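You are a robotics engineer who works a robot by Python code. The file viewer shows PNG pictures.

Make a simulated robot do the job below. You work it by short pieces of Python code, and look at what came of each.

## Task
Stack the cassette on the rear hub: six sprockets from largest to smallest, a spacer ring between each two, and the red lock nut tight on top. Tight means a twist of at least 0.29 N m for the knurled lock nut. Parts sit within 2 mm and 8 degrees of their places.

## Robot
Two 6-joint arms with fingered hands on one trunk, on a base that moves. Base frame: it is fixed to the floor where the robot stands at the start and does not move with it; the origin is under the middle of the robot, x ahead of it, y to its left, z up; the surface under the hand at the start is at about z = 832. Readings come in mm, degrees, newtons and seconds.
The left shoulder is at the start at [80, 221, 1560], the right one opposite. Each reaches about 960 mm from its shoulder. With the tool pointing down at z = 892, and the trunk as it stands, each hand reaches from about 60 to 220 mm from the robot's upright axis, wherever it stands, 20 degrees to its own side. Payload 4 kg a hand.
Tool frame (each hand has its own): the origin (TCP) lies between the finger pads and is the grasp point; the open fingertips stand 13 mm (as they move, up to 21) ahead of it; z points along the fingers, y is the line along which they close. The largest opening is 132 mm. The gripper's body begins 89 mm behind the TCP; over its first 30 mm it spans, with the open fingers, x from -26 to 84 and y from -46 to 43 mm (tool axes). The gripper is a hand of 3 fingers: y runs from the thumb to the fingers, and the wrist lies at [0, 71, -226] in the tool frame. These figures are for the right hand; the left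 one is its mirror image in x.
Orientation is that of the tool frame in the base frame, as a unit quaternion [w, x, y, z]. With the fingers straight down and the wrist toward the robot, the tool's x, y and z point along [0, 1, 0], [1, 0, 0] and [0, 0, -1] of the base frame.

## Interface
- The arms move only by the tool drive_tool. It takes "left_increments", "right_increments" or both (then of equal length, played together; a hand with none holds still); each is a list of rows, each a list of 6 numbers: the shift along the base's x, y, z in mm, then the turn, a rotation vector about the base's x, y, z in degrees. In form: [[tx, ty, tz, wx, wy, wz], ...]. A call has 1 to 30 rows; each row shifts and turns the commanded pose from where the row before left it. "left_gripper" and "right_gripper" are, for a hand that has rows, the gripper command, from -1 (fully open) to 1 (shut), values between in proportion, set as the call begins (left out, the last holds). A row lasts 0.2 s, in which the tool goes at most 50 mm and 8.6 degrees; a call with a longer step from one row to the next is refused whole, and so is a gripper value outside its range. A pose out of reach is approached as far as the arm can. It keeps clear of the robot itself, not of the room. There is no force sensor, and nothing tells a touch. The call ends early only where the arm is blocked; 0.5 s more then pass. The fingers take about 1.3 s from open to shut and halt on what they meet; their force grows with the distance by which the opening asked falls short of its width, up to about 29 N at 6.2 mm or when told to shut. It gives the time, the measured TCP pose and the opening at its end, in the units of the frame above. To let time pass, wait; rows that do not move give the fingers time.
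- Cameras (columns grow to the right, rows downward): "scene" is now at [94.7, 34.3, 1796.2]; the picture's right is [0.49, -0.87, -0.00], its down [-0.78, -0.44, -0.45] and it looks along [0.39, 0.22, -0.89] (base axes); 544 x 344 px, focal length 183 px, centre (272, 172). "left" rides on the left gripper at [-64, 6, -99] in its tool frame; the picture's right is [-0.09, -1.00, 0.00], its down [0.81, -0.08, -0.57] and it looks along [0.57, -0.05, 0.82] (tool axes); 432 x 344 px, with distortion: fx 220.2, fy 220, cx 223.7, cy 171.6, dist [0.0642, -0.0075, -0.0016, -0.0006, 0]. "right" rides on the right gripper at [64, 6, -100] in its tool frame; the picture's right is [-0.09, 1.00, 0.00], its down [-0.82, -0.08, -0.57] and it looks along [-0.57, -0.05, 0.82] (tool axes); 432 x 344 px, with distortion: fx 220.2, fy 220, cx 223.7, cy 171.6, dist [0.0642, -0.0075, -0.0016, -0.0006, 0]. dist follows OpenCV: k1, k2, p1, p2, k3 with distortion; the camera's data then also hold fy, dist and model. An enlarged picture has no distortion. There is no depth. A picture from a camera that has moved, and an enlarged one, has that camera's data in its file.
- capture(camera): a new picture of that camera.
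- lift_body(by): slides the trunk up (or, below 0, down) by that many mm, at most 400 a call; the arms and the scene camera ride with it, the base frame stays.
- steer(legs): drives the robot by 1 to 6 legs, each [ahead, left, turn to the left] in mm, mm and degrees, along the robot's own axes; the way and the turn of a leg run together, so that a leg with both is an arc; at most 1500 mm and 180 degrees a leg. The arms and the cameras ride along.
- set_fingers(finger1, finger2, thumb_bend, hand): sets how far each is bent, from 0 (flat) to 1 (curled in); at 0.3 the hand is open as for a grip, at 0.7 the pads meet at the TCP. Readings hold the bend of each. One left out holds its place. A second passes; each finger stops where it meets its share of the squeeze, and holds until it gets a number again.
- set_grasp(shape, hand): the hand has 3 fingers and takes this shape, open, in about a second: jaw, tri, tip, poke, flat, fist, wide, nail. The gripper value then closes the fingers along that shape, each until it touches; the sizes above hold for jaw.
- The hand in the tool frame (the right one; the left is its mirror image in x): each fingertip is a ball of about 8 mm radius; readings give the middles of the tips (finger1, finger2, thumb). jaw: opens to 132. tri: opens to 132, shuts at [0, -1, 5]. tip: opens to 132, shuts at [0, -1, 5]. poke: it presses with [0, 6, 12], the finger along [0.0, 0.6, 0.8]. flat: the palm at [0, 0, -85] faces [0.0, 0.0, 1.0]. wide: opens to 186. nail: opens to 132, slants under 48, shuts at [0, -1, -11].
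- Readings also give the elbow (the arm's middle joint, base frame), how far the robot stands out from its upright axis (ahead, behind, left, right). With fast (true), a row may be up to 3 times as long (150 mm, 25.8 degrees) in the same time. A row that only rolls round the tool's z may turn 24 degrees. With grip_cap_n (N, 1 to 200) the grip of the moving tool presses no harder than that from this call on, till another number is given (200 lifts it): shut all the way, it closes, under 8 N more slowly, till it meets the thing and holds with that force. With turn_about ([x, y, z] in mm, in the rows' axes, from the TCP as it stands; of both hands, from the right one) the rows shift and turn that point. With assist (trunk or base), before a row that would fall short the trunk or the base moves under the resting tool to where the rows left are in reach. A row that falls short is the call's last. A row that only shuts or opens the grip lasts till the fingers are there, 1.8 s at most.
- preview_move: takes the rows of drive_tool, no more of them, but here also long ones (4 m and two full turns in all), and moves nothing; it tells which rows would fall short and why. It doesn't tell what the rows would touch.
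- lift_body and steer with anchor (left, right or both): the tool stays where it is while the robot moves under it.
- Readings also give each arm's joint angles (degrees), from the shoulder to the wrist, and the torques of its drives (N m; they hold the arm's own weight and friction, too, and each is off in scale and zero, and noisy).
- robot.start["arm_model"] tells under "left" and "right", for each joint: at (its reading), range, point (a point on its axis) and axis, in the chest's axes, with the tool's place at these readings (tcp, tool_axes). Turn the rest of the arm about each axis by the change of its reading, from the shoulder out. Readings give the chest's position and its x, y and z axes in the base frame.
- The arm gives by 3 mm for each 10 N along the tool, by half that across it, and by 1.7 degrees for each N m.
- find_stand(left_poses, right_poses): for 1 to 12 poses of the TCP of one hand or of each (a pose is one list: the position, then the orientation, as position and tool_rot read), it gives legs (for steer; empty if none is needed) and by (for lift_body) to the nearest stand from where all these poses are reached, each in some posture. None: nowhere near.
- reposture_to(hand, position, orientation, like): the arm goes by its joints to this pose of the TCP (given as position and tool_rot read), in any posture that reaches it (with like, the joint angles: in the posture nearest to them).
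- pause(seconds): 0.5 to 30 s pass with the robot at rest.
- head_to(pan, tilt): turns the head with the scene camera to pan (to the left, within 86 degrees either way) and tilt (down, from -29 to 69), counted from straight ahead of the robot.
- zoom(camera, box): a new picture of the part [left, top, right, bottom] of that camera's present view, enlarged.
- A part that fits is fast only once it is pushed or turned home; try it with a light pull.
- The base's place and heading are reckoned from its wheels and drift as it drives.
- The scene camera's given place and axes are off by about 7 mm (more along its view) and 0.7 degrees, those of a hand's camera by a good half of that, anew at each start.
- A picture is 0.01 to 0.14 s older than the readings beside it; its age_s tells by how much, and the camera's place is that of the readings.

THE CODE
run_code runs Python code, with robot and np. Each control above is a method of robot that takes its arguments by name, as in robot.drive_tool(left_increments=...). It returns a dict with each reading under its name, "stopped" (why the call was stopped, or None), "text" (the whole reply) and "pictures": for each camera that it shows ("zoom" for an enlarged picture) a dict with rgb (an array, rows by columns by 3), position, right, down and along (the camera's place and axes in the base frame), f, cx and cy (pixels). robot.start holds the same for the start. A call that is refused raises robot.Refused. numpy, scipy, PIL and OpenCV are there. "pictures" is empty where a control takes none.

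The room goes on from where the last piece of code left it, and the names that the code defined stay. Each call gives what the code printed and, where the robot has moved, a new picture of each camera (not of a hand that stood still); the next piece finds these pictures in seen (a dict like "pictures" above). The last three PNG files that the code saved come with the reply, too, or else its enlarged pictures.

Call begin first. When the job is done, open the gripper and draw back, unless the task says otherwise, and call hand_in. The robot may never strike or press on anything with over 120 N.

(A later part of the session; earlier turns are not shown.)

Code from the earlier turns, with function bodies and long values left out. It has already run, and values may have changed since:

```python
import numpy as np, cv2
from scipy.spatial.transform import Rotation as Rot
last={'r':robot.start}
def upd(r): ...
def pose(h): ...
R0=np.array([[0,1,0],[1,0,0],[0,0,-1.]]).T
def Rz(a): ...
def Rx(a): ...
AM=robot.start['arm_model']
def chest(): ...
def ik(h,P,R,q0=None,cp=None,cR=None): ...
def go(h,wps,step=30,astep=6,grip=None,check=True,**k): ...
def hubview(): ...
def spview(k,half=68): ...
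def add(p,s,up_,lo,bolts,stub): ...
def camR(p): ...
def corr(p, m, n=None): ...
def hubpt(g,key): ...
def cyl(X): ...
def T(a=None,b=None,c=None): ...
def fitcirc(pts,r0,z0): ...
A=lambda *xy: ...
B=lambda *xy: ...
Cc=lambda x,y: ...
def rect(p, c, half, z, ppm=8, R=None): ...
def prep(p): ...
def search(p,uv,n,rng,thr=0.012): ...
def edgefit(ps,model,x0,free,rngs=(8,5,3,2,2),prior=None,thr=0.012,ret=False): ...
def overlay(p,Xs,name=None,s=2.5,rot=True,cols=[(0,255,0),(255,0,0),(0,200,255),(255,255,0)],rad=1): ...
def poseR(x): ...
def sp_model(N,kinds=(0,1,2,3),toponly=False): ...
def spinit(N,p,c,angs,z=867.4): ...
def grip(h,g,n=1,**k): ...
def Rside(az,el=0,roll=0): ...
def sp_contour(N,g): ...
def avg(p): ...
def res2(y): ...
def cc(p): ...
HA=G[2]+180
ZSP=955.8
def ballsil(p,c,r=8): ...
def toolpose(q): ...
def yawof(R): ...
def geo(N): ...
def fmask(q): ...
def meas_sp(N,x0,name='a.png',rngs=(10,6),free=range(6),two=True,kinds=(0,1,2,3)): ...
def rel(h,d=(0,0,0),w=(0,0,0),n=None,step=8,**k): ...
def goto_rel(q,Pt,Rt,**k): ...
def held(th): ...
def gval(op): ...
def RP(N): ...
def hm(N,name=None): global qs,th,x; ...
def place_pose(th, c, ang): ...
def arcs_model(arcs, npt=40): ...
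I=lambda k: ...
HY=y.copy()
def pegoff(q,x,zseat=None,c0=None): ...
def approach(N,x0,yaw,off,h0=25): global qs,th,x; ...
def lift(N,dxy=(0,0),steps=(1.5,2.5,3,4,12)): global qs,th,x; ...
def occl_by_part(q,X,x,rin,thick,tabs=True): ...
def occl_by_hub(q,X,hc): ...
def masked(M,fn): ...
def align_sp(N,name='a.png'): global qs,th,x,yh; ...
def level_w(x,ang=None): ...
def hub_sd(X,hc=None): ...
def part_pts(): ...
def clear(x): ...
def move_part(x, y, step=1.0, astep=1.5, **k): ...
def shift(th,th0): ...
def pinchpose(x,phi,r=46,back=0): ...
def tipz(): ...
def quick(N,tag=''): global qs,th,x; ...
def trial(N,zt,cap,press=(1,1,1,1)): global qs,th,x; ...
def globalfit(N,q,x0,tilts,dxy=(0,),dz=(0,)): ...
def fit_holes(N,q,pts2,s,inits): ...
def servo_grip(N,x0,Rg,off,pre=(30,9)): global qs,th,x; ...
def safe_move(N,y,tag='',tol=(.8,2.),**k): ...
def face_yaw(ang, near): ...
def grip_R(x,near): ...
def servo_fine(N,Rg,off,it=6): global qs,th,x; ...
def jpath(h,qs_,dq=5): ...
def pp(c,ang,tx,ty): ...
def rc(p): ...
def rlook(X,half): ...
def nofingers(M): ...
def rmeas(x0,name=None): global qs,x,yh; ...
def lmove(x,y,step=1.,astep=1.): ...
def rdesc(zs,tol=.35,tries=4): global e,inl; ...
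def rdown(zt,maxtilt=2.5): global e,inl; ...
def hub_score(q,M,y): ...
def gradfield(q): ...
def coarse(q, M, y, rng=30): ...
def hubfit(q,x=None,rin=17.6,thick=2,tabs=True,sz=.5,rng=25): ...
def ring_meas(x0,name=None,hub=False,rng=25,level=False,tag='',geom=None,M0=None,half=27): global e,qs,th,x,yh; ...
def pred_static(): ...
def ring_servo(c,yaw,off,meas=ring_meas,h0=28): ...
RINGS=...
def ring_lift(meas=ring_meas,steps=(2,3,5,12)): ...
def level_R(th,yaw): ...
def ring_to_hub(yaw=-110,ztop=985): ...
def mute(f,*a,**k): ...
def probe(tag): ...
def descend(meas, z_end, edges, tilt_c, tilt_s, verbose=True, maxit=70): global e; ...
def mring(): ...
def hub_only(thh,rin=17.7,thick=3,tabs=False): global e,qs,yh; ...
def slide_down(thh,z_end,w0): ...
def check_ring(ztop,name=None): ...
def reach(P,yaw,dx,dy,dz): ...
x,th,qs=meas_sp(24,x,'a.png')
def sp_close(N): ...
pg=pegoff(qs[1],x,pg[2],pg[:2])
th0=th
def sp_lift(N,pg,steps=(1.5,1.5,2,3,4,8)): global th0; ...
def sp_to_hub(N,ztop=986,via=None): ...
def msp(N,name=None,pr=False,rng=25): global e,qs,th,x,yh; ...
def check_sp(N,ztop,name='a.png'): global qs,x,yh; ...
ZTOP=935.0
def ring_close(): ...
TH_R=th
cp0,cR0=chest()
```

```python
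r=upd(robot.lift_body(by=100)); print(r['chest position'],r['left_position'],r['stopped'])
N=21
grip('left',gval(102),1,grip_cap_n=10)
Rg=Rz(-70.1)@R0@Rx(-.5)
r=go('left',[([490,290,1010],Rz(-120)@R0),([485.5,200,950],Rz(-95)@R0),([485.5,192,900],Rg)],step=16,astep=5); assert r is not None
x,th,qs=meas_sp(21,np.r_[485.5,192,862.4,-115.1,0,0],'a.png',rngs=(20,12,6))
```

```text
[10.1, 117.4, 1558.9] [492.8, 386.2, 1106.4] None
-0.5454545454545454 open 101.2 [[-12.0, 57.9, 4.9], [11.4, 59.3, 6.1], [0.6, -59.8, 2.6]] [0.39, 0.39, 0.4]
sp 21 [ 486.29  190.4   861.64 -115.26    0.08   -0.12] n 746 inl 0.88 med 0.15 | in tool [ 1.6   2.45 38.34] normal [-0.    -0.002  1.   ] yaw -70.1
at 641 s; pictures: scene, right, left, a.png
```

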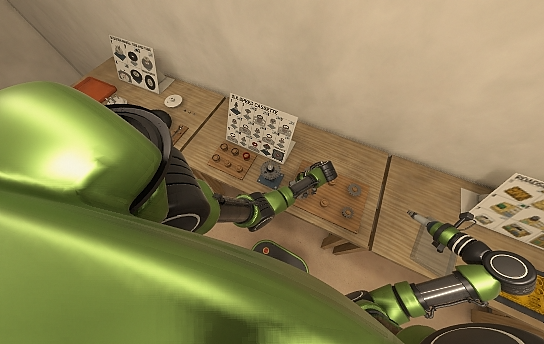

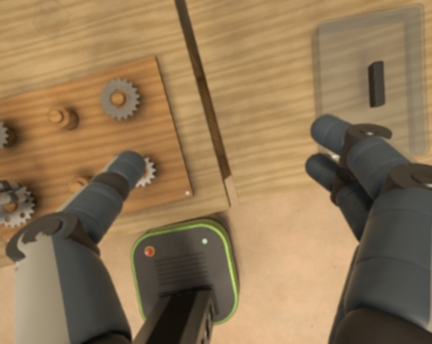

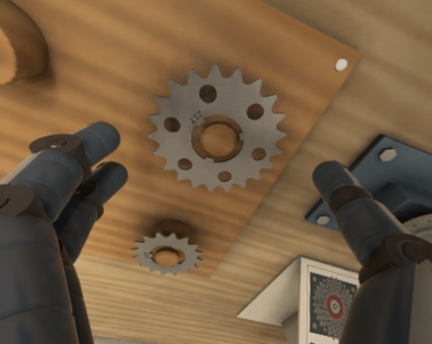

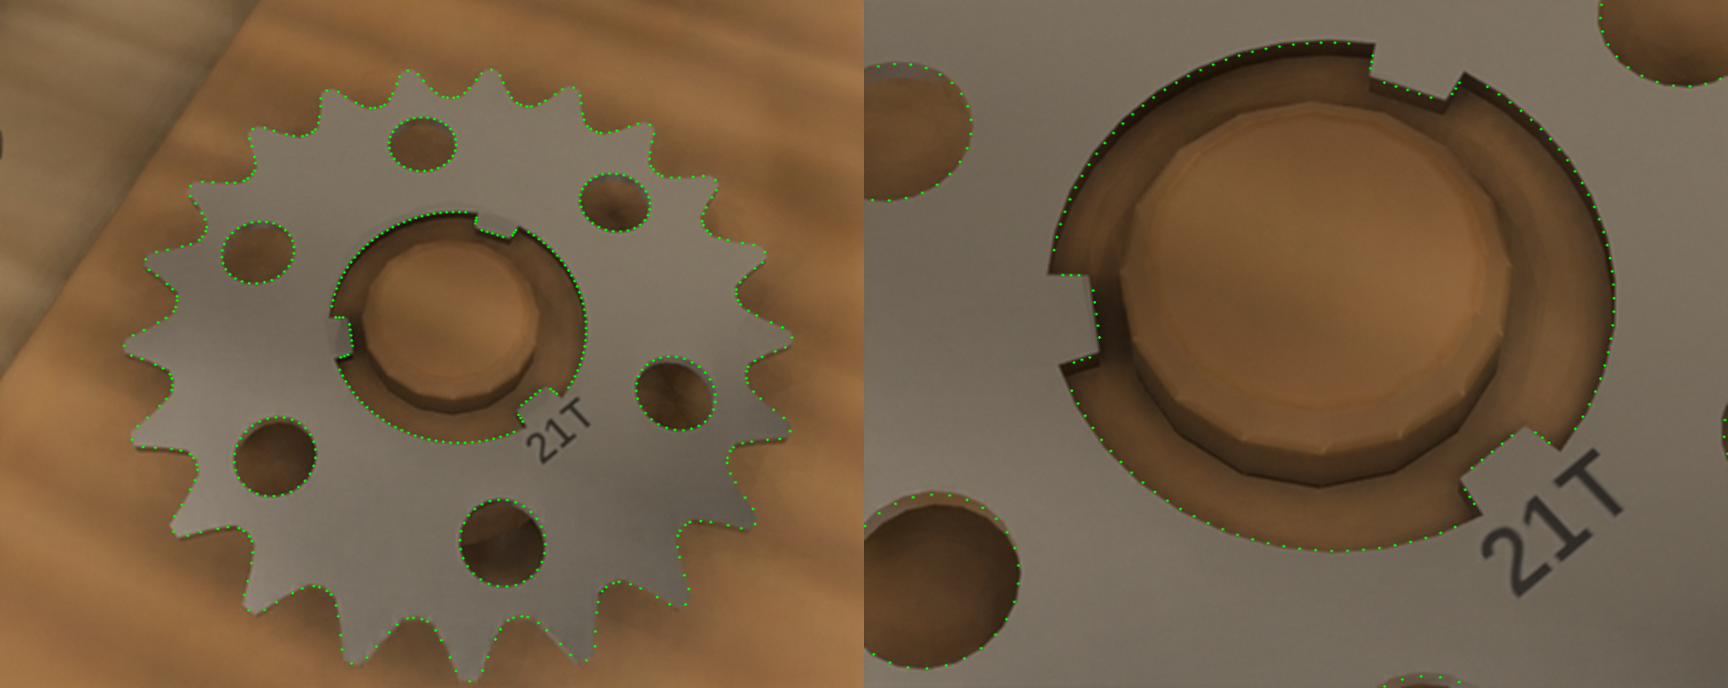

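```python
def sp_approach(N,near,z=3.0):
    global x,th,qs,pg
    Rg=grip_R(x,near); off=np.array([.4,.5,z])
    goto_rel(qs[0],x[:3]-Rg@off+[0,0,14],Rg,step=6)
    x,th,qs=meas_sp(N,x,None,rngs=(12,6),two=False)
    Rg=grip_R(x,near)
    ok=servo_fine(N,Rg,off,8)
    x,th,qs=meas_sp(N,x,'a.png'); pg=pegoff(qs[1],x)
    return ok
print(sp_approach(21,-70))
```

```text
yaw -70.3
 move [  1.91  -1.43 -21.33] [-0.35 -0.1  -0.18]
sp 21 [ 486.16  190.21  862.04 -115.31   -0.02   -0.16] n 569 inl 0.98 med 0.11 | in tool [-1.43 -1.35 17.11] normal [-0.001 -0.009  1.   ] yaw -70.1
yaw -70.3
servo      z 862.2 | finger side 2.16 thumb side 1.36 roll -0.1 | xy [1.76 0.19] open 101.7 inl 0.98
servo      z 862.4 | finger side 3.34 thumb side 2.55 roll -0.0 | xy [0.92 0.94] open 101.7 inl 0.99
sp 21 [ 486.99  190.79  862.49 -115.38    0.22   -0.12] n 753 inl 0.91 med 0.16 | in tool [0.87 0.94 2.89] normal [-0.   -0.01  1.  ] yaw -70.7
   peg [485.59 191.31 862.49] n 40 inl 0.72 med 0.34 part-peg [ 1.4  -0.51]
True
at 645 s; pictures: scene, left, a.png
```

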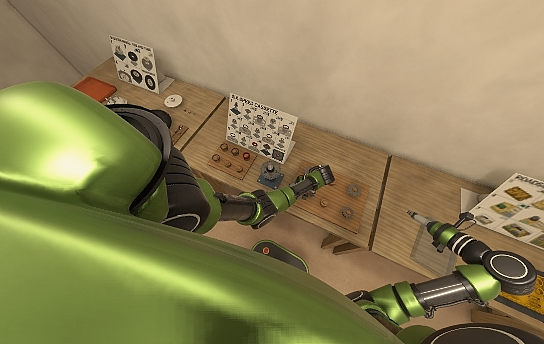

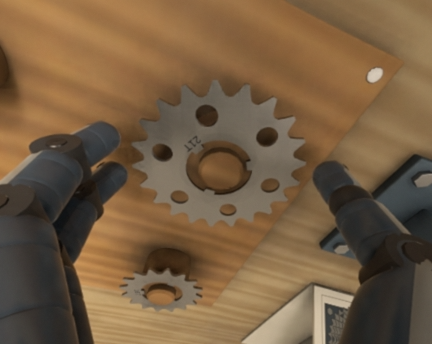

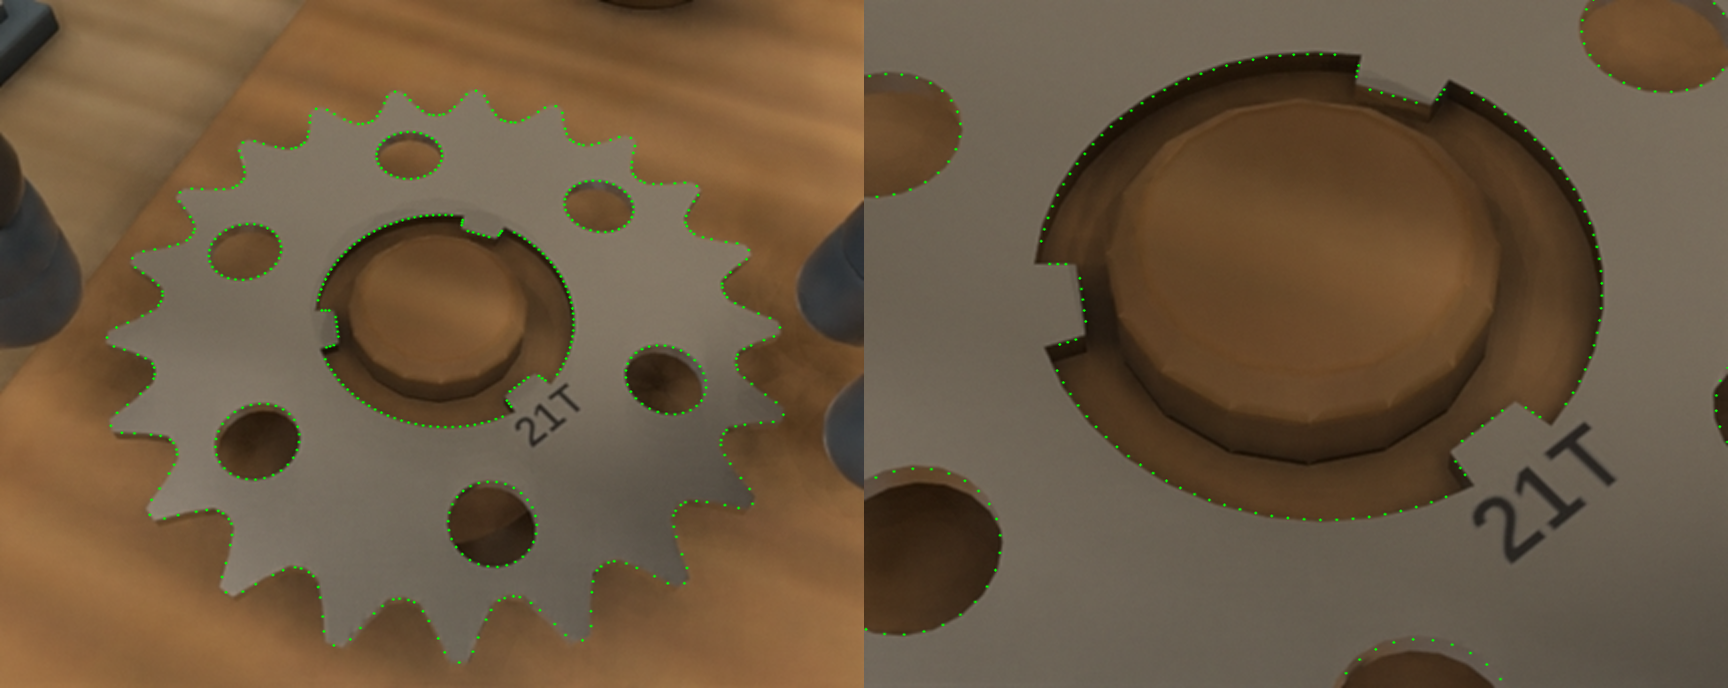

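```python
inl=sp_close(21); nn=-th[1][:,2]; zt=th[0][2]+nn[1]*RP(21); zf=th[0][2]-nn[1]*RP(21)
if inl>.85 and 1.8<zt<3.4 and 2<zf<4.2: print(sp_lift(21,pg))
hm(21,'a.png')
```

```text
-0.35167769659949477 open 89.2 [[-12.1, 51.5, 4.7], [12.6, 52.3, 6.7], [-0.1, -53.9, 4.0]] [0.43, 0.43, 0.43]
pre        z 862.3 | finger side 3.59 thumb side 2.85 roll -0.0 | xy [0.66 1.29] open 89.5 inl 0.98
-0.1698595147813129 open 81.3 [[-11.8, 50.3, 5.1], [11.9, 50.0, 4.5], [-0.4, -49.5, 4.8]] [0.45, 0.45, 0.46]
closed     z 862.3 | finger side 3.43 thumb side 2.73 roll -0.0 | xy [0.9  0.59] open 81.1 inl 0.99
lift       z 863.6 | finger side 3.46 thumb side 2.80 roll 0.0 | xy [0.93 0.6 ] open 81.1 inl 0.99
lift       z 864.7 | finger side 3.46 thumb side 2.79 roll 0.0 | xy [0.93 0.59] open 81.1 inl 0.98
lift       z 866.6 | finger side 3.49 thumb side 2.82 roll 0.0 | xy [0.92 0.58] open 81.1 inl 0.98
lift       z 870.0 | finger side 3.50 thumb side 2.81 roll 0.0 | xy [0.93 0.6 ] open 81.1 inl 0.98
lift       z 874.4 | finger side 3.48 thumb side 2.81 roll 0.0 | xy [0.95 0.58] open 81.1 inl 0.99
lift       z 882.3 | finger side 3.53 thumb side 2.83 roll 0.1 | xy [0.95 0.58] open 81.1 inl 0.99
True
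sp 21 [ 485.05  190.39  882.35 -115.54    0.14   -0.24] n 719 inl 0.89 med 0.14 | in tool [0.93 0.58 3.13] normal [ 0.001 -0.009  1.   ] yaw -70.7
   open 81.1 [[-11.8, 50.3, 5.1], [11.9, 50.0, 4.5], [-0.4, -49.5, 4.8]]
at 654 s; pictures: scene, left, a.png
```

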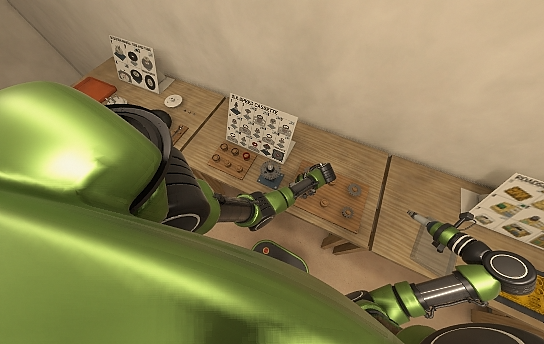

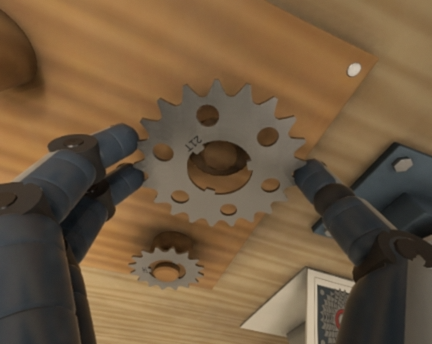

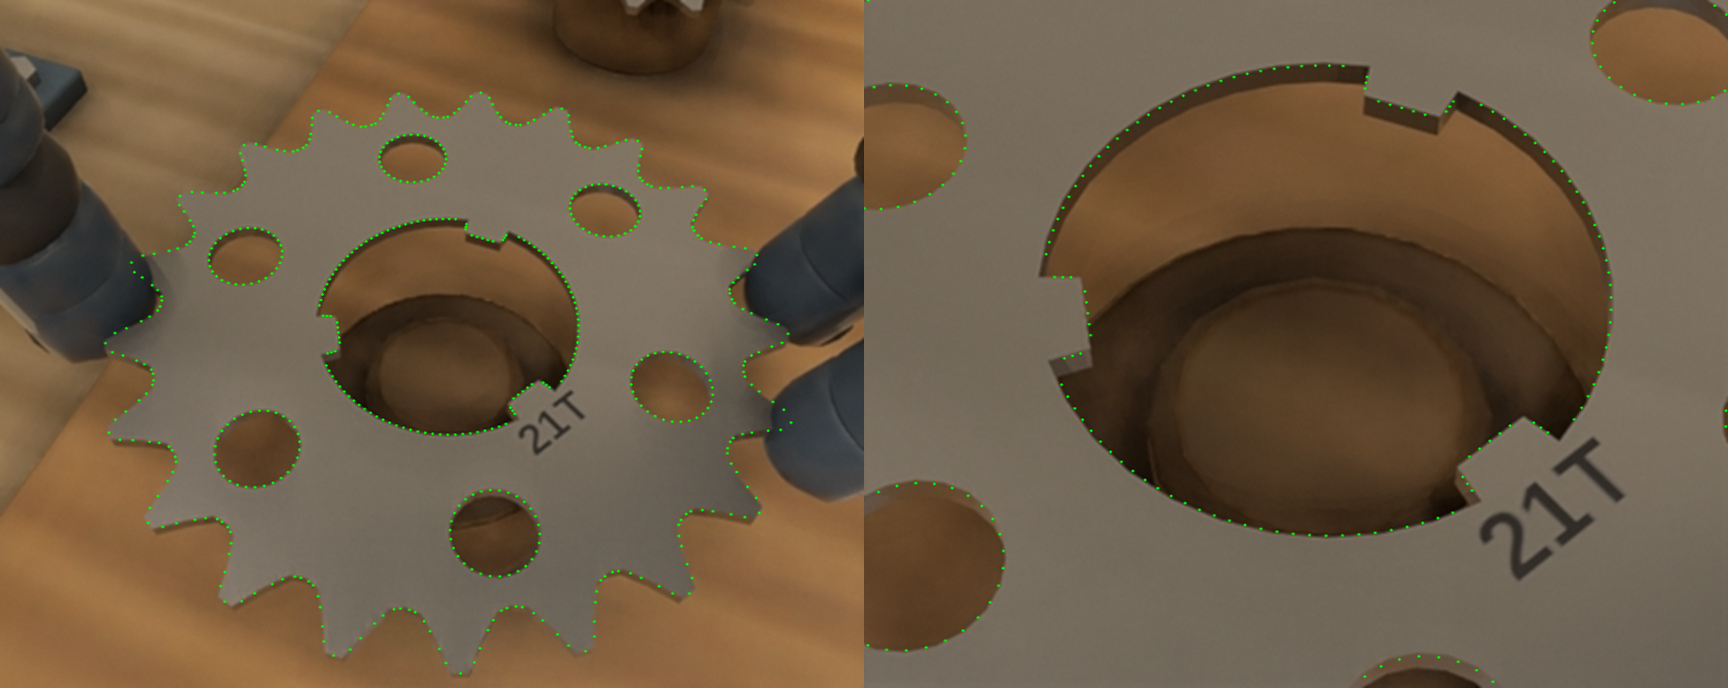

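```python
def pathcheck(W,n=5):
    p,R=pose('left'); q=np.array(last['r']['left_joint angles']); worst=0; mx=np.zeros(7)
    for P1,R1 in W:
        w=Rot.from_matrix(R1@R.T).as_rotvec()
        for t in np.arange(1,n+1)/n:
            q,err=ik('left',p+(np.array(P1)-p)*t,Rot.from_rotvec(w*t).as_matrix()@R,q); worst=max(worst,err); mx=np.maximum(mx,np.abs(q))
        p,R=np.array(P1,float),R1
    print('path worst %.1f'%worst,'max joints',mx.round(0),'end',q.round(0)); return worst
def sp_to_hub(N,ztop=986,f1=.3,f2=.7,via=None):
    P,R=place_pose(th,np.r_[HY[:2],ztop],HA); p0,R_=pose('left'); w=Rot.from_matrix(R@R_.T).as_rotvec()
    Rf=lambda f:Rot.from_rotvec(w*f).as_matrix()@R_
    u=p0[:2]-P[:2]; mid=np.r_[P[:2]+u/np.linalg.norm(u)*135,1000] if via is None else via
    W=[(np.r_[p0[:2],925],Rf(f1)),(mid,Rf(f2)),(np.r_[P[:2],1000],R),(P,R)]
    assert pathcheck(W)<1
    r=go('left',W,step=12,astep=3); assert r is not None and not r['stopped']
    return quick(N,'at hub')
inl=sp_to_hub(21); print(np.round(shift(th,th0),2),x[:6].round(2))
if inl>.8 and safe_move(21,np.r_[HY[:2],975.5,HA,0,0],'down',step=3): print(msp(21,'a.png',rng=35))
```

```text
path worst 0.0 max joints [ 28.  15.   0. 106.  40. 108. 132.] end [  -0.   -3.    0.  105.  -29.  -75. -131.]
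at hub     z 986.8 | finger side 3.71 thumb side 3.12 roll 0.1 | xy [1.17 0.59] open 81.1 inl 0.93
[0.43 0.18] [ 494.41  385.1   986.76 -176.16   -0.23    0.42]
down       z 975.9 | finger side 3.69 thumb side 3.05 roll -0.0 | xy [1.16 0.6 ] open 81.1 inl 0.93
off [-1.   1.3] top z 976.05 ang 0.28 tilt [0.2  0.04] | tool [1.13 0.61 3.34] open 81.1 | n 730 inl 0.79 med 0.32 | hub [ 0.19 -0.05 -0.11] n 152 inl 0.97 med 0.13
0.79
at 662 s; pictures: scene, left, a.png
```

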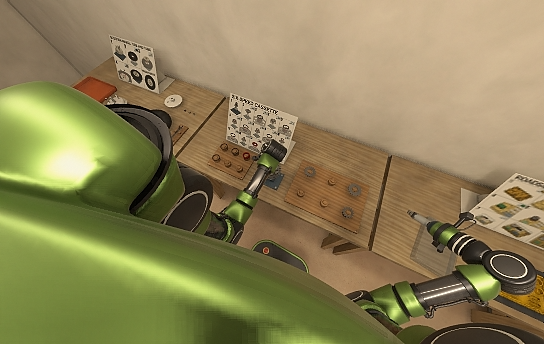

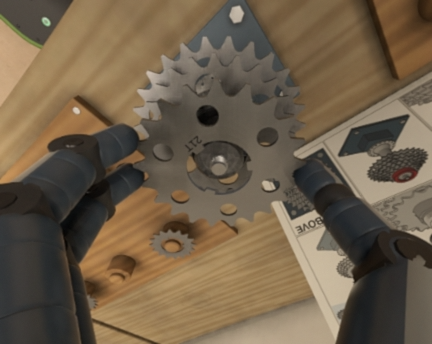

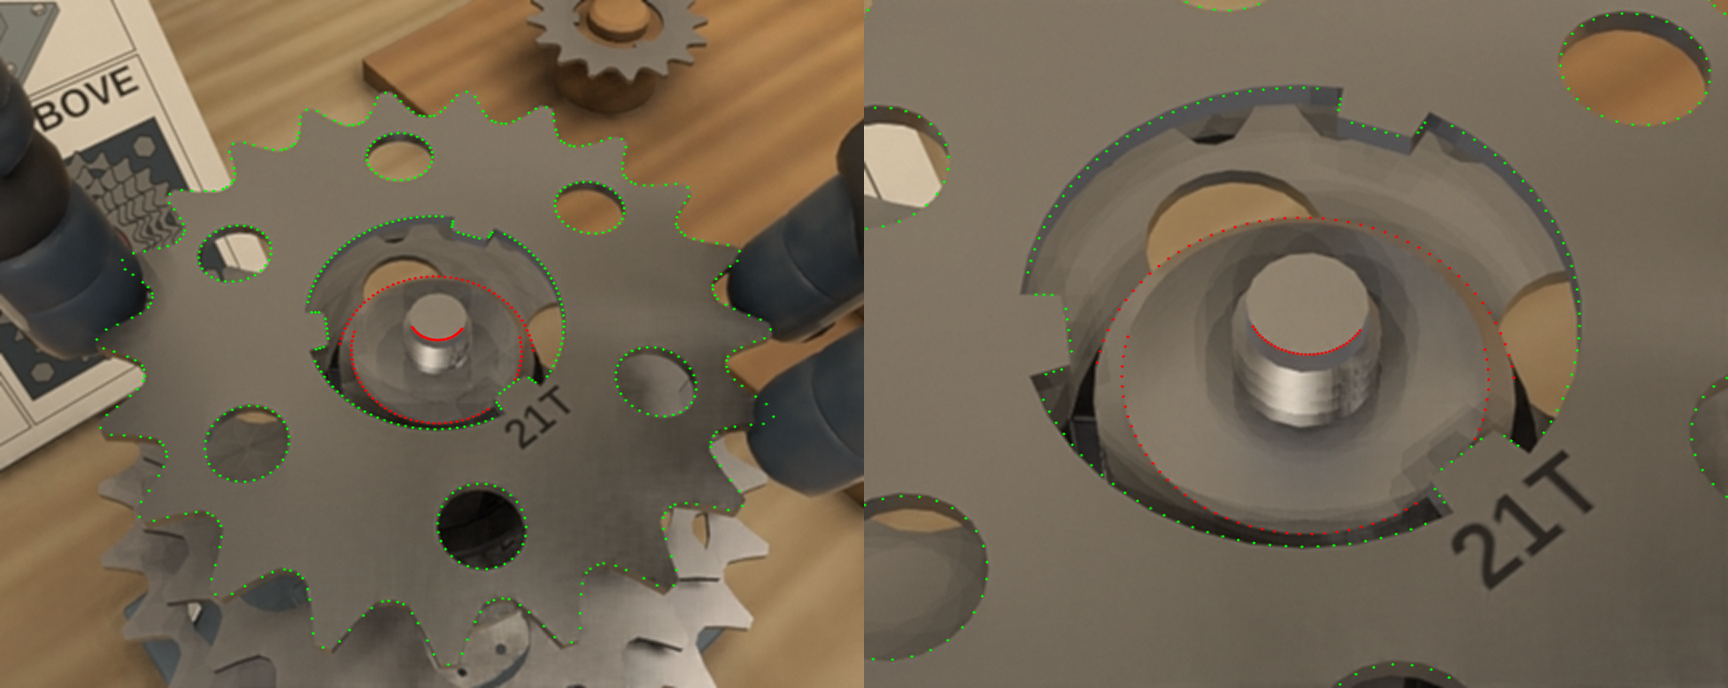

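```python
HY[:2]=yh[:2]; HC=HY[:2].copy()
res=descend(lambda:msp(21),946.5,[(965.1,.35),(957.8,.45)],.8,2.5,maxit=45); print(res)
msp(21,'a.png')
```

```text
0 off -1.01  1.30 z 976.07 | hand shift 0.00 tilt 0.0 | inl 0.80 open 81.1
 1 off -0.01 -0.02 z 971.39 | hand shift 0.07 tilt 0.1 | inl 0.83 open 81.1
 2 off -0.10 -0.03 z 967.26 | hand shift 0.09 tilt 0.1 | inl 0.82 open 81.1
 3 off -0.32 -0.14 z 966.72 | hand shift 0.07 tilt 0.1 | inl 0.82 open 81.1
 4 off -0.38 -0.74 z 965.84 | hand shift 0.10 tilt 0.1 | inl 0.83 open 81.1
 5 off -0.04  0.45 z 966.08 | hand shift 0.05 tilt 0.0 | inl 0.84 open 81.1
 6 off -0.18  0.65 z 966.11 | hand shift 0.05 tilt 0.1 | inl 0.84 open 81.1
 7 off -0.23  0.60 z 966.10 | hand shift 0.05 tilt 0.0 | inl 0.84 open 81.1
 8 off -0.12 -0.06 z 966.38 | hand shift 0.09 tilt 0.1 | inl 0.82 open 81.1
 9 off -0.06 -0.12 z 966.45 | hand shift 0.08 tilt 0.1 | inl 0.83 open 81.1
10 off -0.30 -0.04 z 965.91 | hand shift 0.13 tilt 0.1 | inl 0.83 open 81.1
11 off -0.36  0.02 z 965.69 | hand shift 0.05 tilt 0.0 | inl 0.83 open 81.1
12 off -0.41 -0.02 z 965.61 | hand shift 0.07 tilt 0.0 | inl 0.83 open 81.1
13 off -0.39 -0.03 z 965.62 | hand shift 0.04 tilt 0.0 | inl 0.83 open 81.1
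14 off  0.21 -0.25 z 966.95 | hand shift 0.09 tilt 0.1 | inl 0.83 open 81.1
15 off  0.37 -0.79 z 966.39 | hand shift 0.05 tilt 0.1 | inl 0.84 open 81.1
16 off  0.87 -0.39 z 965.73 | hand shift 0.06 tilt 0.1 | inl 0.83 open 81.1
17 off -0.13 -0.53 z 965.87 | hand shift 0.09 tilt 0.1 | inl 0.83 open 81.1
18 off  0.15 -0.13 z 966.12 | hand shift 0.08 tilt 0.1 | inl 0.83 open 81.1
19 off  0.10  0.11 z 965.61 | hand shift 0.05 tilt 0.1 | inl 0.83 open 81.1
20 off  0.42  0.66 z 964.77 | hand shift 0.05 tilt 0.1 | inl 0.83 open 81.1
21 off  0.54  0.86 z 964.45 | hand shift 0.06 tilt 0.1 | inl 0.83 open 81.1
22 off -0.01 -0.84 z 961.20 | hand shift 0.12 tilt 0.0 | inl 0.84 open 81.1
23 off  0.56 -0.88 z 960.56 | hand shift 0.08 tilt 0.0 | inl 0.85 open 81.1
24 off -0.42 -0.25 z 959.61 | hand shift 0.03 tilt 0.1 | inl 0.88 open 81.1
25 off -0.48 -0.16 z 959.47 | hand shift 0.08 tilt 0.1 | inl 0.88 open 81.1
26 off -0.05  0.11 z 959.60 | hand shift 0.13 tilt 0.1 | inl 0.86 open 81.1
27 off  0.12  0.24 z 959.64 | hand shift 0.16 tilt 0.0 | inl 0.84 open 81.1
28 off  0.49  0.51 z 958.88 | hand shift 0.21 tilt 0.4 | inl 0.87 open 81.0
29 off  0.35  0.42 z 958.50 | hand shift 0.21 tilt 0.1 | inl 0.88 open 81.0
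30 off  0.32 -0.77 z 959.92 | hand shift 0.07 tilt 0.1 | inl 0.86 open 81.1
31 off -0.24 -0.43 z 959.28 | hand shift 0.08 tilt 0.1 | inl 0.87 open 81.1
32 off -0.35 -0.42 z 959.07 | hand shift 0.08 tilt 0.1 | inl 0.88 open 81.1
33 off -0.08 -0.07 z 958.47 | hand shift 0.05 tilt 0.1 | inl 0.87 open 81.1
34 off  0.50  0.54 z 957.86 | hand shift 0.08 tilt 0.1 | inl 0.88 open 81.0
35 off  0.50  0.55 z 957.83 | hand shift 0.13 tilt 0.1 | inl 0.87 open 81.1
36 off -0.24  0.08 z 958.09 | hand shift 0.26 tilt 0.1 | inl 0.86 open 81.0
37 off -0.51 -0.12 z 958.16 | hand shift 0.28 tilt 0.2 | inl 0.88 open 81.0
38 off -0.47 -0.10 z 958.11 | hand shift 0.30 tilt 0.1 | inl 0.87 open 81.0
39 off -0.05  0.18 z 958.33 | hand shift 0.28 tilt 0.3 | inl 0.88 open 81.0
40 off  0.04  0.24 z 958.32 | hand shift 0.27 tilt 0.2 | inl 0.88 open 81.0
41 off -0.01  0.22 z 958.01 | hand shift 0.31 tilt 0.4 | inl 0.87 open 81.0
42 off  0.39  0.50 z 957.32 | hand shift 0.28 tilt 0.1 | inl 0.85 open 81.0
43 off  0.35  0.18 z 956.57 | hand shift 0.06 tilt 0.1 | inl 0.84 open 81.1
44 off -0.34 -0.23 z 954.92 | hand shift 0.28 tilt 0.5 | inl 0.90 open 81.0
long
off [-0.35 -0.19] top z 953.27 ang 0.48 tilt [-0.39 -0.55] | tool [1.48 0.56 3.19] open 81.0 | n 572 inl 0.91 med 0.21 | hub [-0.06  0.19  0.36] n 195 inl 0.96 med 0.18
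at 685 s; pictures: scene, left, a.png
```

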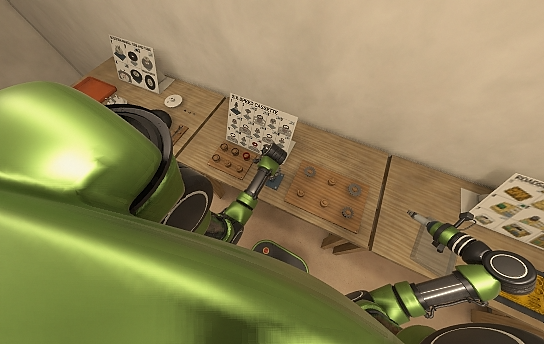

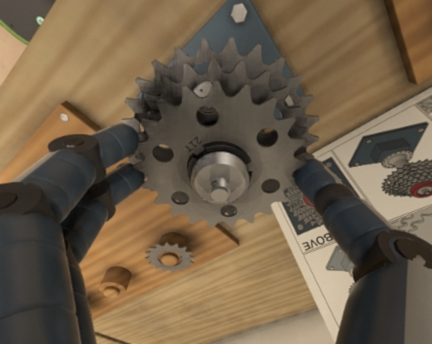

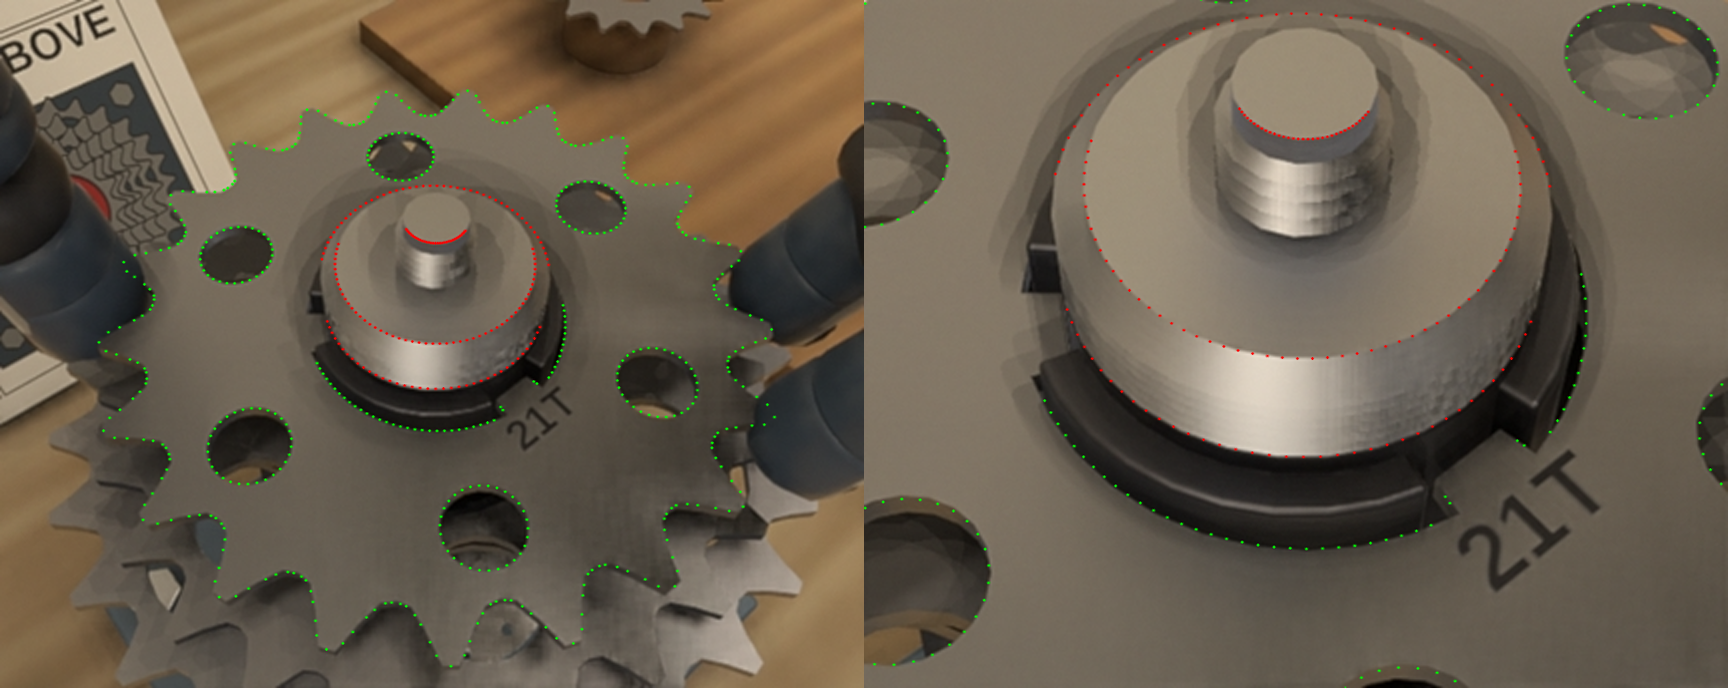

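```python
res=descend(lambda:msp(21),946.3,[],.9,2.5,maxit=12); print(res)
if res=='done':
    grip('left',gval(2*RP(21)+14),2); upd(robot.pause(seconds=.6))
    rel('left',[0,0,22],step=5)
    check_sp(21,940)
```

```text
0 off -0.36 -0.19 z 953.28 | hand shift 0.00 tilt 0.0 | inl 0.91 open 81.0
 1 off -0.11 -0.56 z 950.83 | hand shift 0.25 tilt 0.8 | inl 0.89 open 81.0
 2 off  0.16  0.30 z 949.39 | hand shift 0.10 tilt 0.5 | inl 0.88 open 81.0
 3 off -0.31 -0.09 z 947.43 | hand shift 0.21 tilt 0.5 | inl 0.90 open 81.0
 4 off  0.49  0.04 z 944.06 | hand shift 1.04 tilt 0.4 | inl 0.89 open 79.5
done
-0.5031928481146464 open 98.7 [[-11.6, 57.2, 4.5], [11.6, 57.4, 5.1], [0.5, -59.3, 3.9]] [0.4, 0.4, 0.4]
sp 21 off [ 0.17 -0.75] top 940.16 (abs 940.16) ang 1.9 tilt [-0.   -0.15] n 785 inl 0.92 med 0.22 | hub [-0.15 -0.36  0.  ] n 189 inl 0.96 med 0.14
at 692 s; pictures: scene, left, a.png
```

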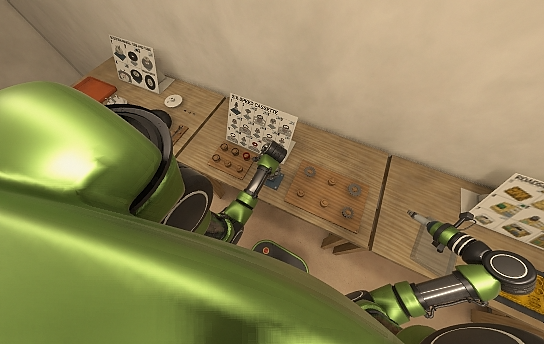

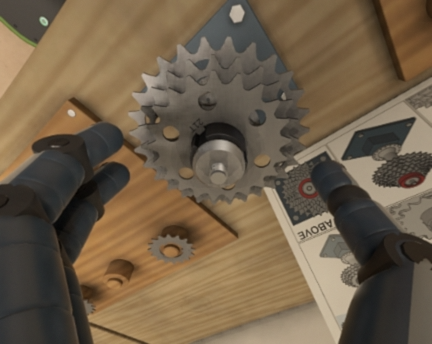

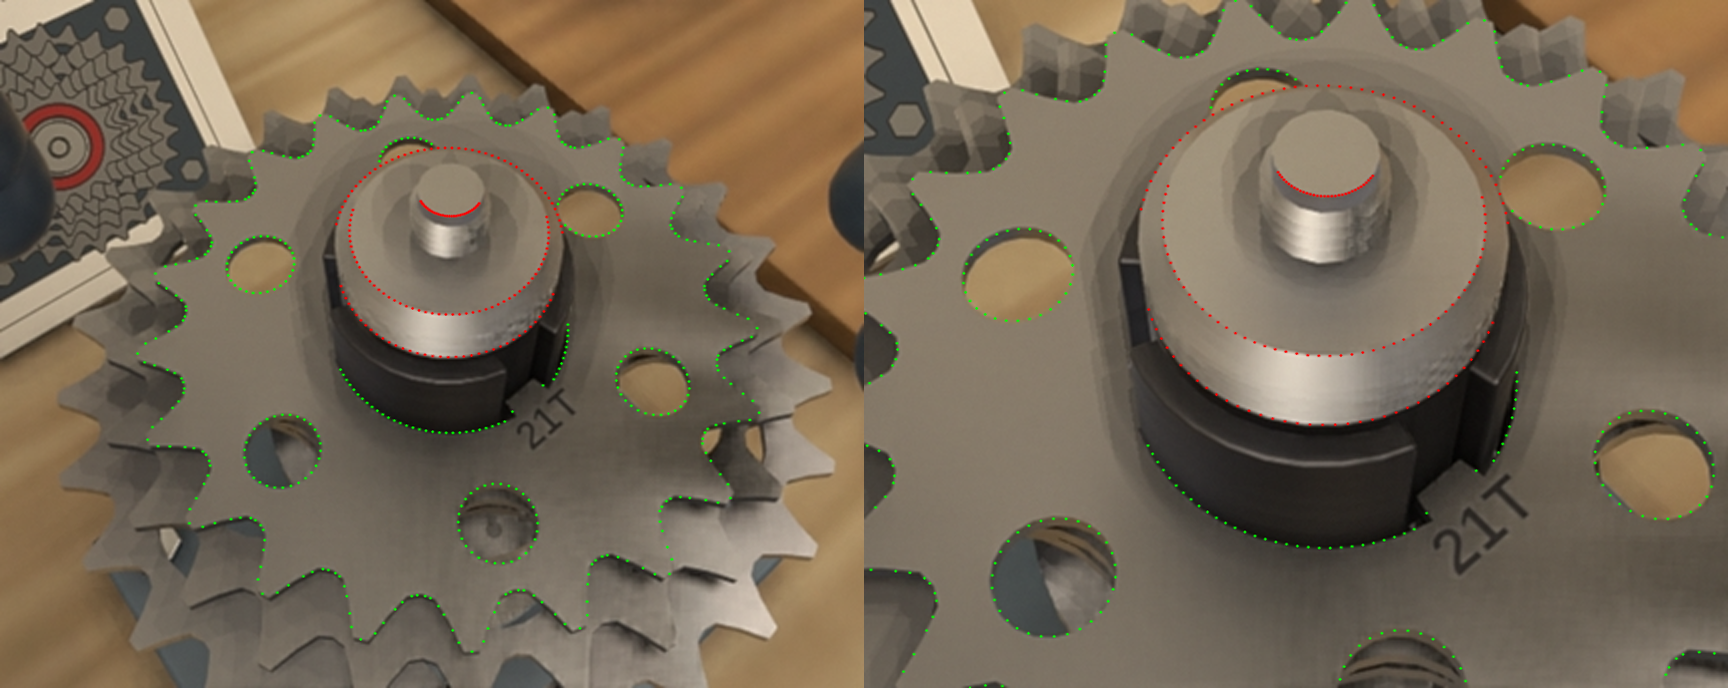

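```python
ZTOP=940.1
rel('left',[0,0,36],step=10)
grip('left',gval(62),1,grip_cap_n=6)
r=go('left',[([500,500,1100],Rz(-110)@R0)],step=20,astep=5); assert r is not None
r=upd(robot.lift_body(by=-90)); print(r['chest position'],r['left_position'],r['stopped'])
r=go('left',[([525,640,960],Rz(-90)@R0)],step=18,astep=5); assert r is not None
print(ring_servo(RINGS[2],-80,[.3,1.3,2.7]))
ring_meas(x,'a.png',level=True)
```

```text
0.06060606060606055 open 61.3 [[-11.6, 38.9, 5.5], [11.9, 38.0, 5.0], [-0.5, -38.9, 4.6]] [0.51, 0.51, 0.52]
[11.9, 116.9, 1470.6] [498.7, 499.6, 1011.6] None
above   at [532.25 659.74 863.73] tilt [0. 0.] | tool [-1.58  4.88 31.29] [-0.2 -0.1] open 61.5 n 220 inl 0.85 med 0.20
 move [ -1.12  -3.87 -20.59] [0.02 0.22 0.13]
near    at [532.44 658.87 864.26] tilt [0. 0.] | tool [1.02 1.19 9.56] [-0.2 -0.1] open 61.5 n 219 inl 0.89 med 0.20
servo   at [532.4  659.56 864.46] tilt [0. 0.] | tool [0.11 1.3  2.08] [0.1 0.4] open 61.5 n 217 inl 0.90 med 0.22
servo   at [532.49 658.94 863.99] tilt [0. 0.] | tool [0.57 1.28 2.67] [ 0.3 -0.2] open 61.5 n 219 inl 0.89 med 0.22
True
        at [532.51 658.96 863.96] tilt [0. 0.] | tool [0.59 1.26 2.71] [ 0.3 -0.2] open 61.5 n 217 inl 0.89 med 0.22
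at 707 s; pictures: scene, right, left, a.png
```

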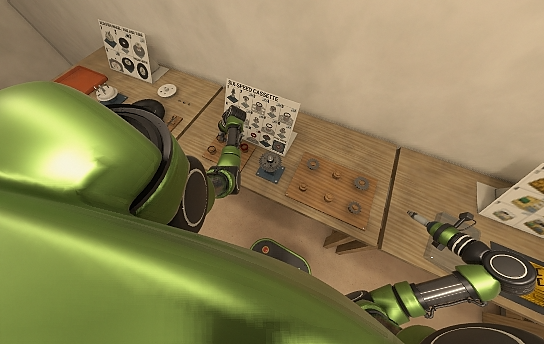

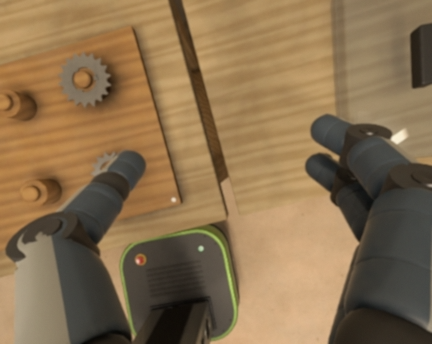

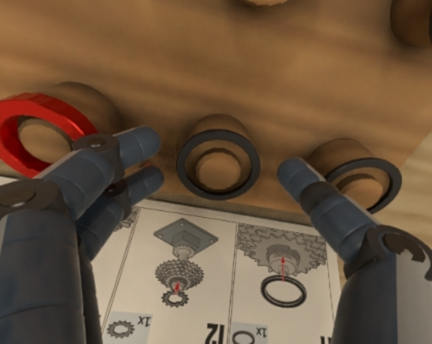

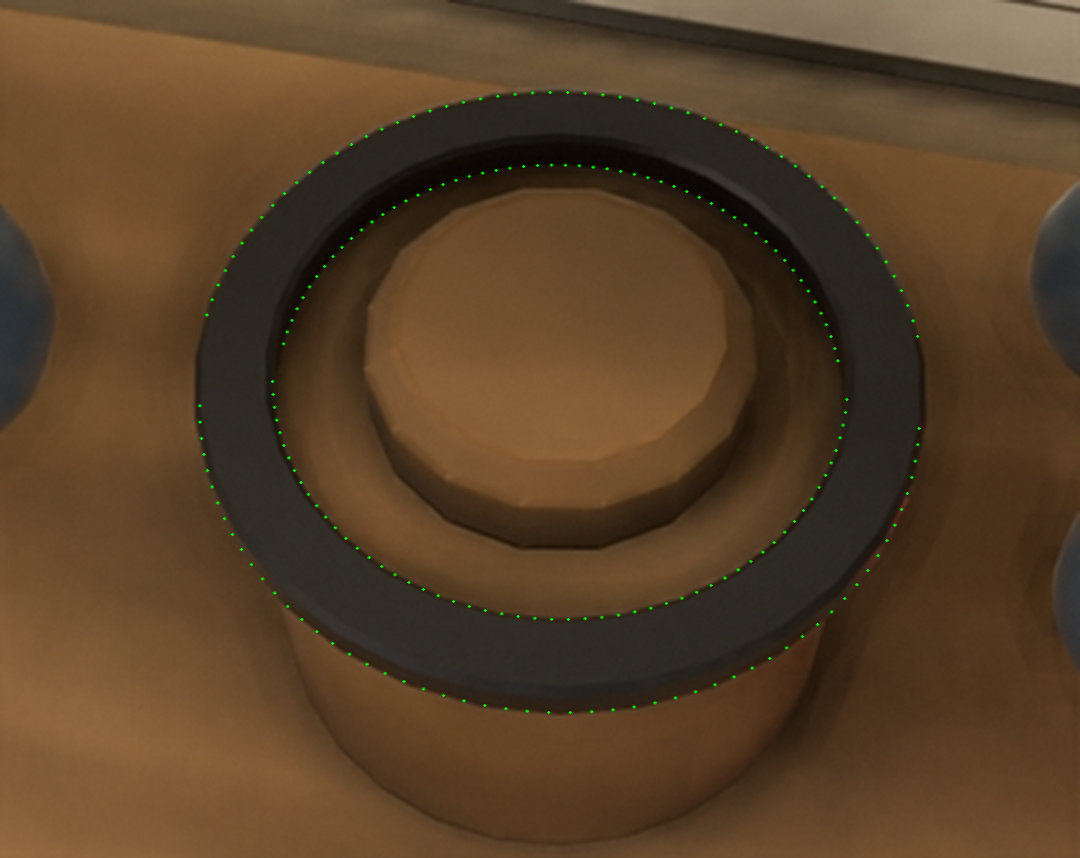

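```python
def ring_lift(meas=ring_meas,steps=(2,3,5,12)):
    t0=th
    for i,dz in enumerate(steps):
        rel('left',[0,0,dz],step=max(1,dz/3))
        inl=meas(held(th),tag='lift',rng=15); sh=shift(th,t0)
        if inl<.7 or sh[0]>1 or sh[1]>4: print('SLIP?',np.round(sh,2)); return False
    return True
if ring_close()>.7 and ring_lift():
    ring_to_hub(-125,985)
    xx=held(th); rel('left',np.r_[HC-xx[:2],976-xx[2]],step=3)
    print(ring_meas(held(th),'a.png',hub=True,rng=14))
```

```text
0.24242424242424243 open 49.7 [[-12.3, 33.3, 6.0], [12.1, 32.2, 5.8], [0.0, -33.7, 3.8]] [0.55, 0.55, 0.55]
0.43939393939393945 open 38.7 [[-12.4, 27.0, 5.2], [12.2, 27.8, 5.0], [-0.2, -28.3, 3.8]] [0.59, 0.58, 0.58]
closed  at [532.49 659.37 864.43] tilt [0.4 0.1] | tool [0.75 0.78 2.24] [ 0.2 -0.5] open 38.9 n 194 inl 0.93 med 0.23
lift    at [531.8  659.79 866.47] tilt [0.4 0.2] | tool [0.71 0.8  2.14] [ 0.2 -0.5] open 38.9 n 193 inl 0.88 med 0.19
lift    at [532.56 659.46 868.17] tilt [0.4 0.1] | tool [0.74 0.78 2.2 ] [ 0.3 -0.5] open 38.9 n 194 inl 0.88 med 0.20
lift    at [531.93 659.9  873.21] tilt [0.5 0.2] | tool [0.7  0.78 2.09] [ 0.1 -0.5] open 38.9 n 194 inl 0.88 med 0.21
lift    at [531.53 660.21 886.04] tilt [0.5 0.5] | tool [0.62 0.83 1.92] [-0.2 -0.6] open 38.9 n 195 inl 0.94 med 0.19
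        off [-0.18 -1.44] top z 977.54 | hub [ 0.25 -0.46 -0.26] n 128 inl 0.99 med 0.09 | tilt [0.  0.3] | tool [0.69 0.87 1.81] [-0.3 -0.7] open 38.9 n 193 inl 0.93 med 0.20
0.93
at 721 s; pictures: scene, left, a.png
```

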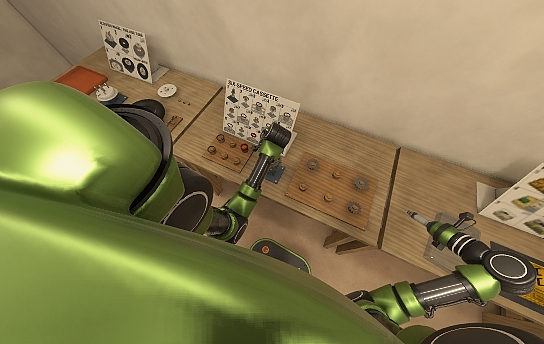

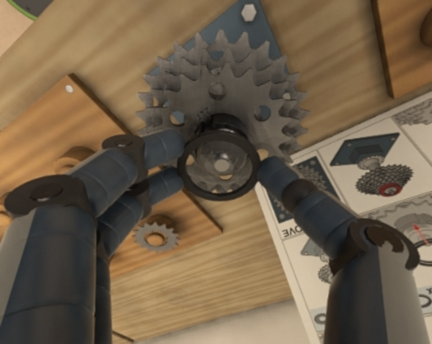

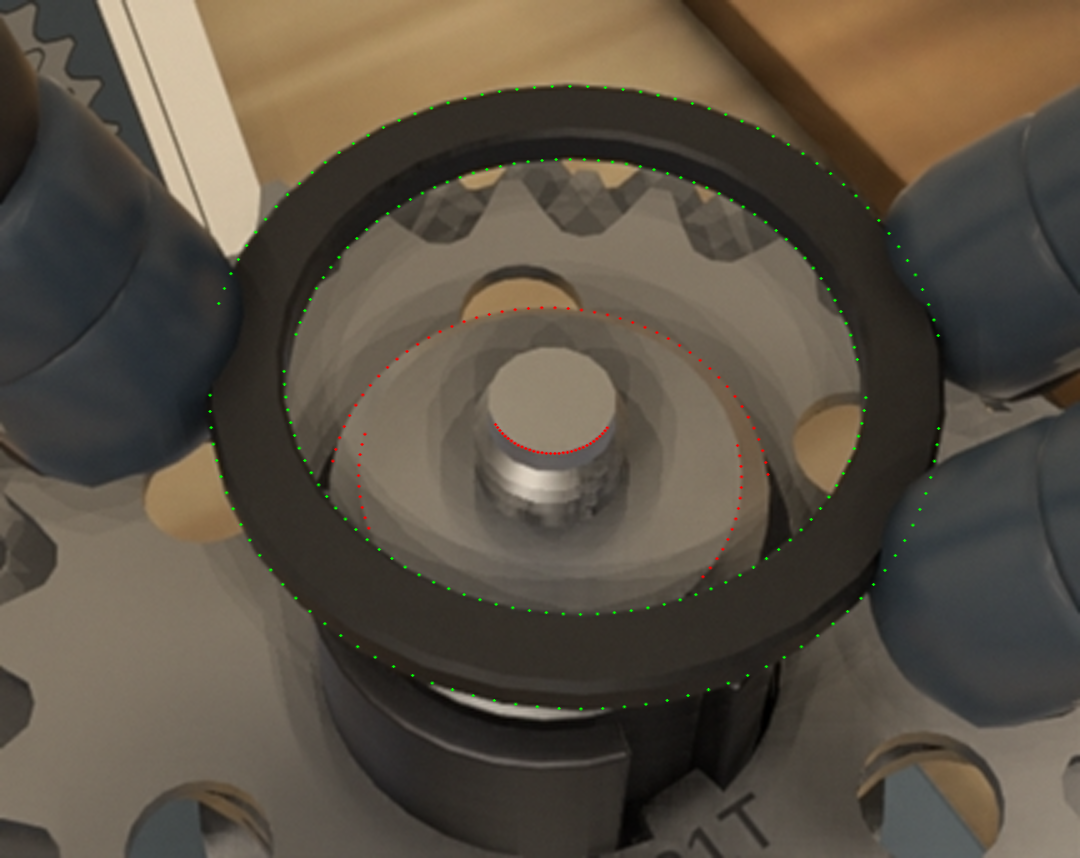

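```python
HY[:2]=yh[:2]; HC=HY[:2].copy(); TH_R=th
res=descend(mring,957.2,[(ZSP+3,.42)],2.5,7,maxit=40); print(res)
ring_meas(held(th),'a.png',hub=True,rng=10)
```

```text
0 off -0.16 -1.45 z 977.51 | hand shift 0.00 tilt 0.0 | inl 0.92 open 38.9
 1 off  0.51  0.11 z 973.60 | hand shift 0.03 tilt 0.1 | inl 0.87 open 38.9
 2 off  1.06 -0.20 z 969.29 | hand shift 0.47 tilt 1.3 | inl 0.87 open 38.6
 3 off  0.19 -0.55 z 966.70 | hand shift 0.45 tilt 1.4 | inl 0.86 open 38.6
 4 off  0.11 -0.10 z 963.75 | hand shift 0.44 tilt 1.3 | inl 0.90 open 38.6
 5 off -0.52 -0.60 z 961.31 | hand shift 0.47 tilt 1.5 | inl 0.85 open 38.6
 6 off -0.02 -0.01 z 960.35 | hand shift 0.47 tilt 1.5 | inl 0.84 open 38.6
 7 off -0.23  0.09 z 959.98 | hand shift 0.47 tilt 1.5 | inl 0.86 open 38.6
 8 off -0.57  0.14 z 959.34 | hand shift 0.48 tilt 1.6 | inl 0.84 open 38.6
 9 off  0.16 -0.00 z 958.80 | hand shift 0.53 tilt 1.5 | inl 0.88 open 38.6
10 off  0.35 -0.13 z 958.73 | hand shift 0.49 tilt 1.5 | inl 0.86 open 38.6
11 off  0.32 -0.18 z 958.79 | hand shift 0.43 tilt 1.2 | inl 0.85 open 38.6
12 off  0.78  0.26 z 957.57 | hand shift 0.39 tilt 0.7 | inl 0.84 open 38.6
done
        off [0.78 0.26] top z 957.56 | hub [-0.62  0.67  0.21] n 198 inl 0.96 med 0.14 | tilt [-0.7  0.3] | tool [0.48 0.54 1.71] [ 0.  -0.1] open 38.6 n 149 inl 0.83 med 0.30
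at 731 s; pictures: scene, left, a.png
```

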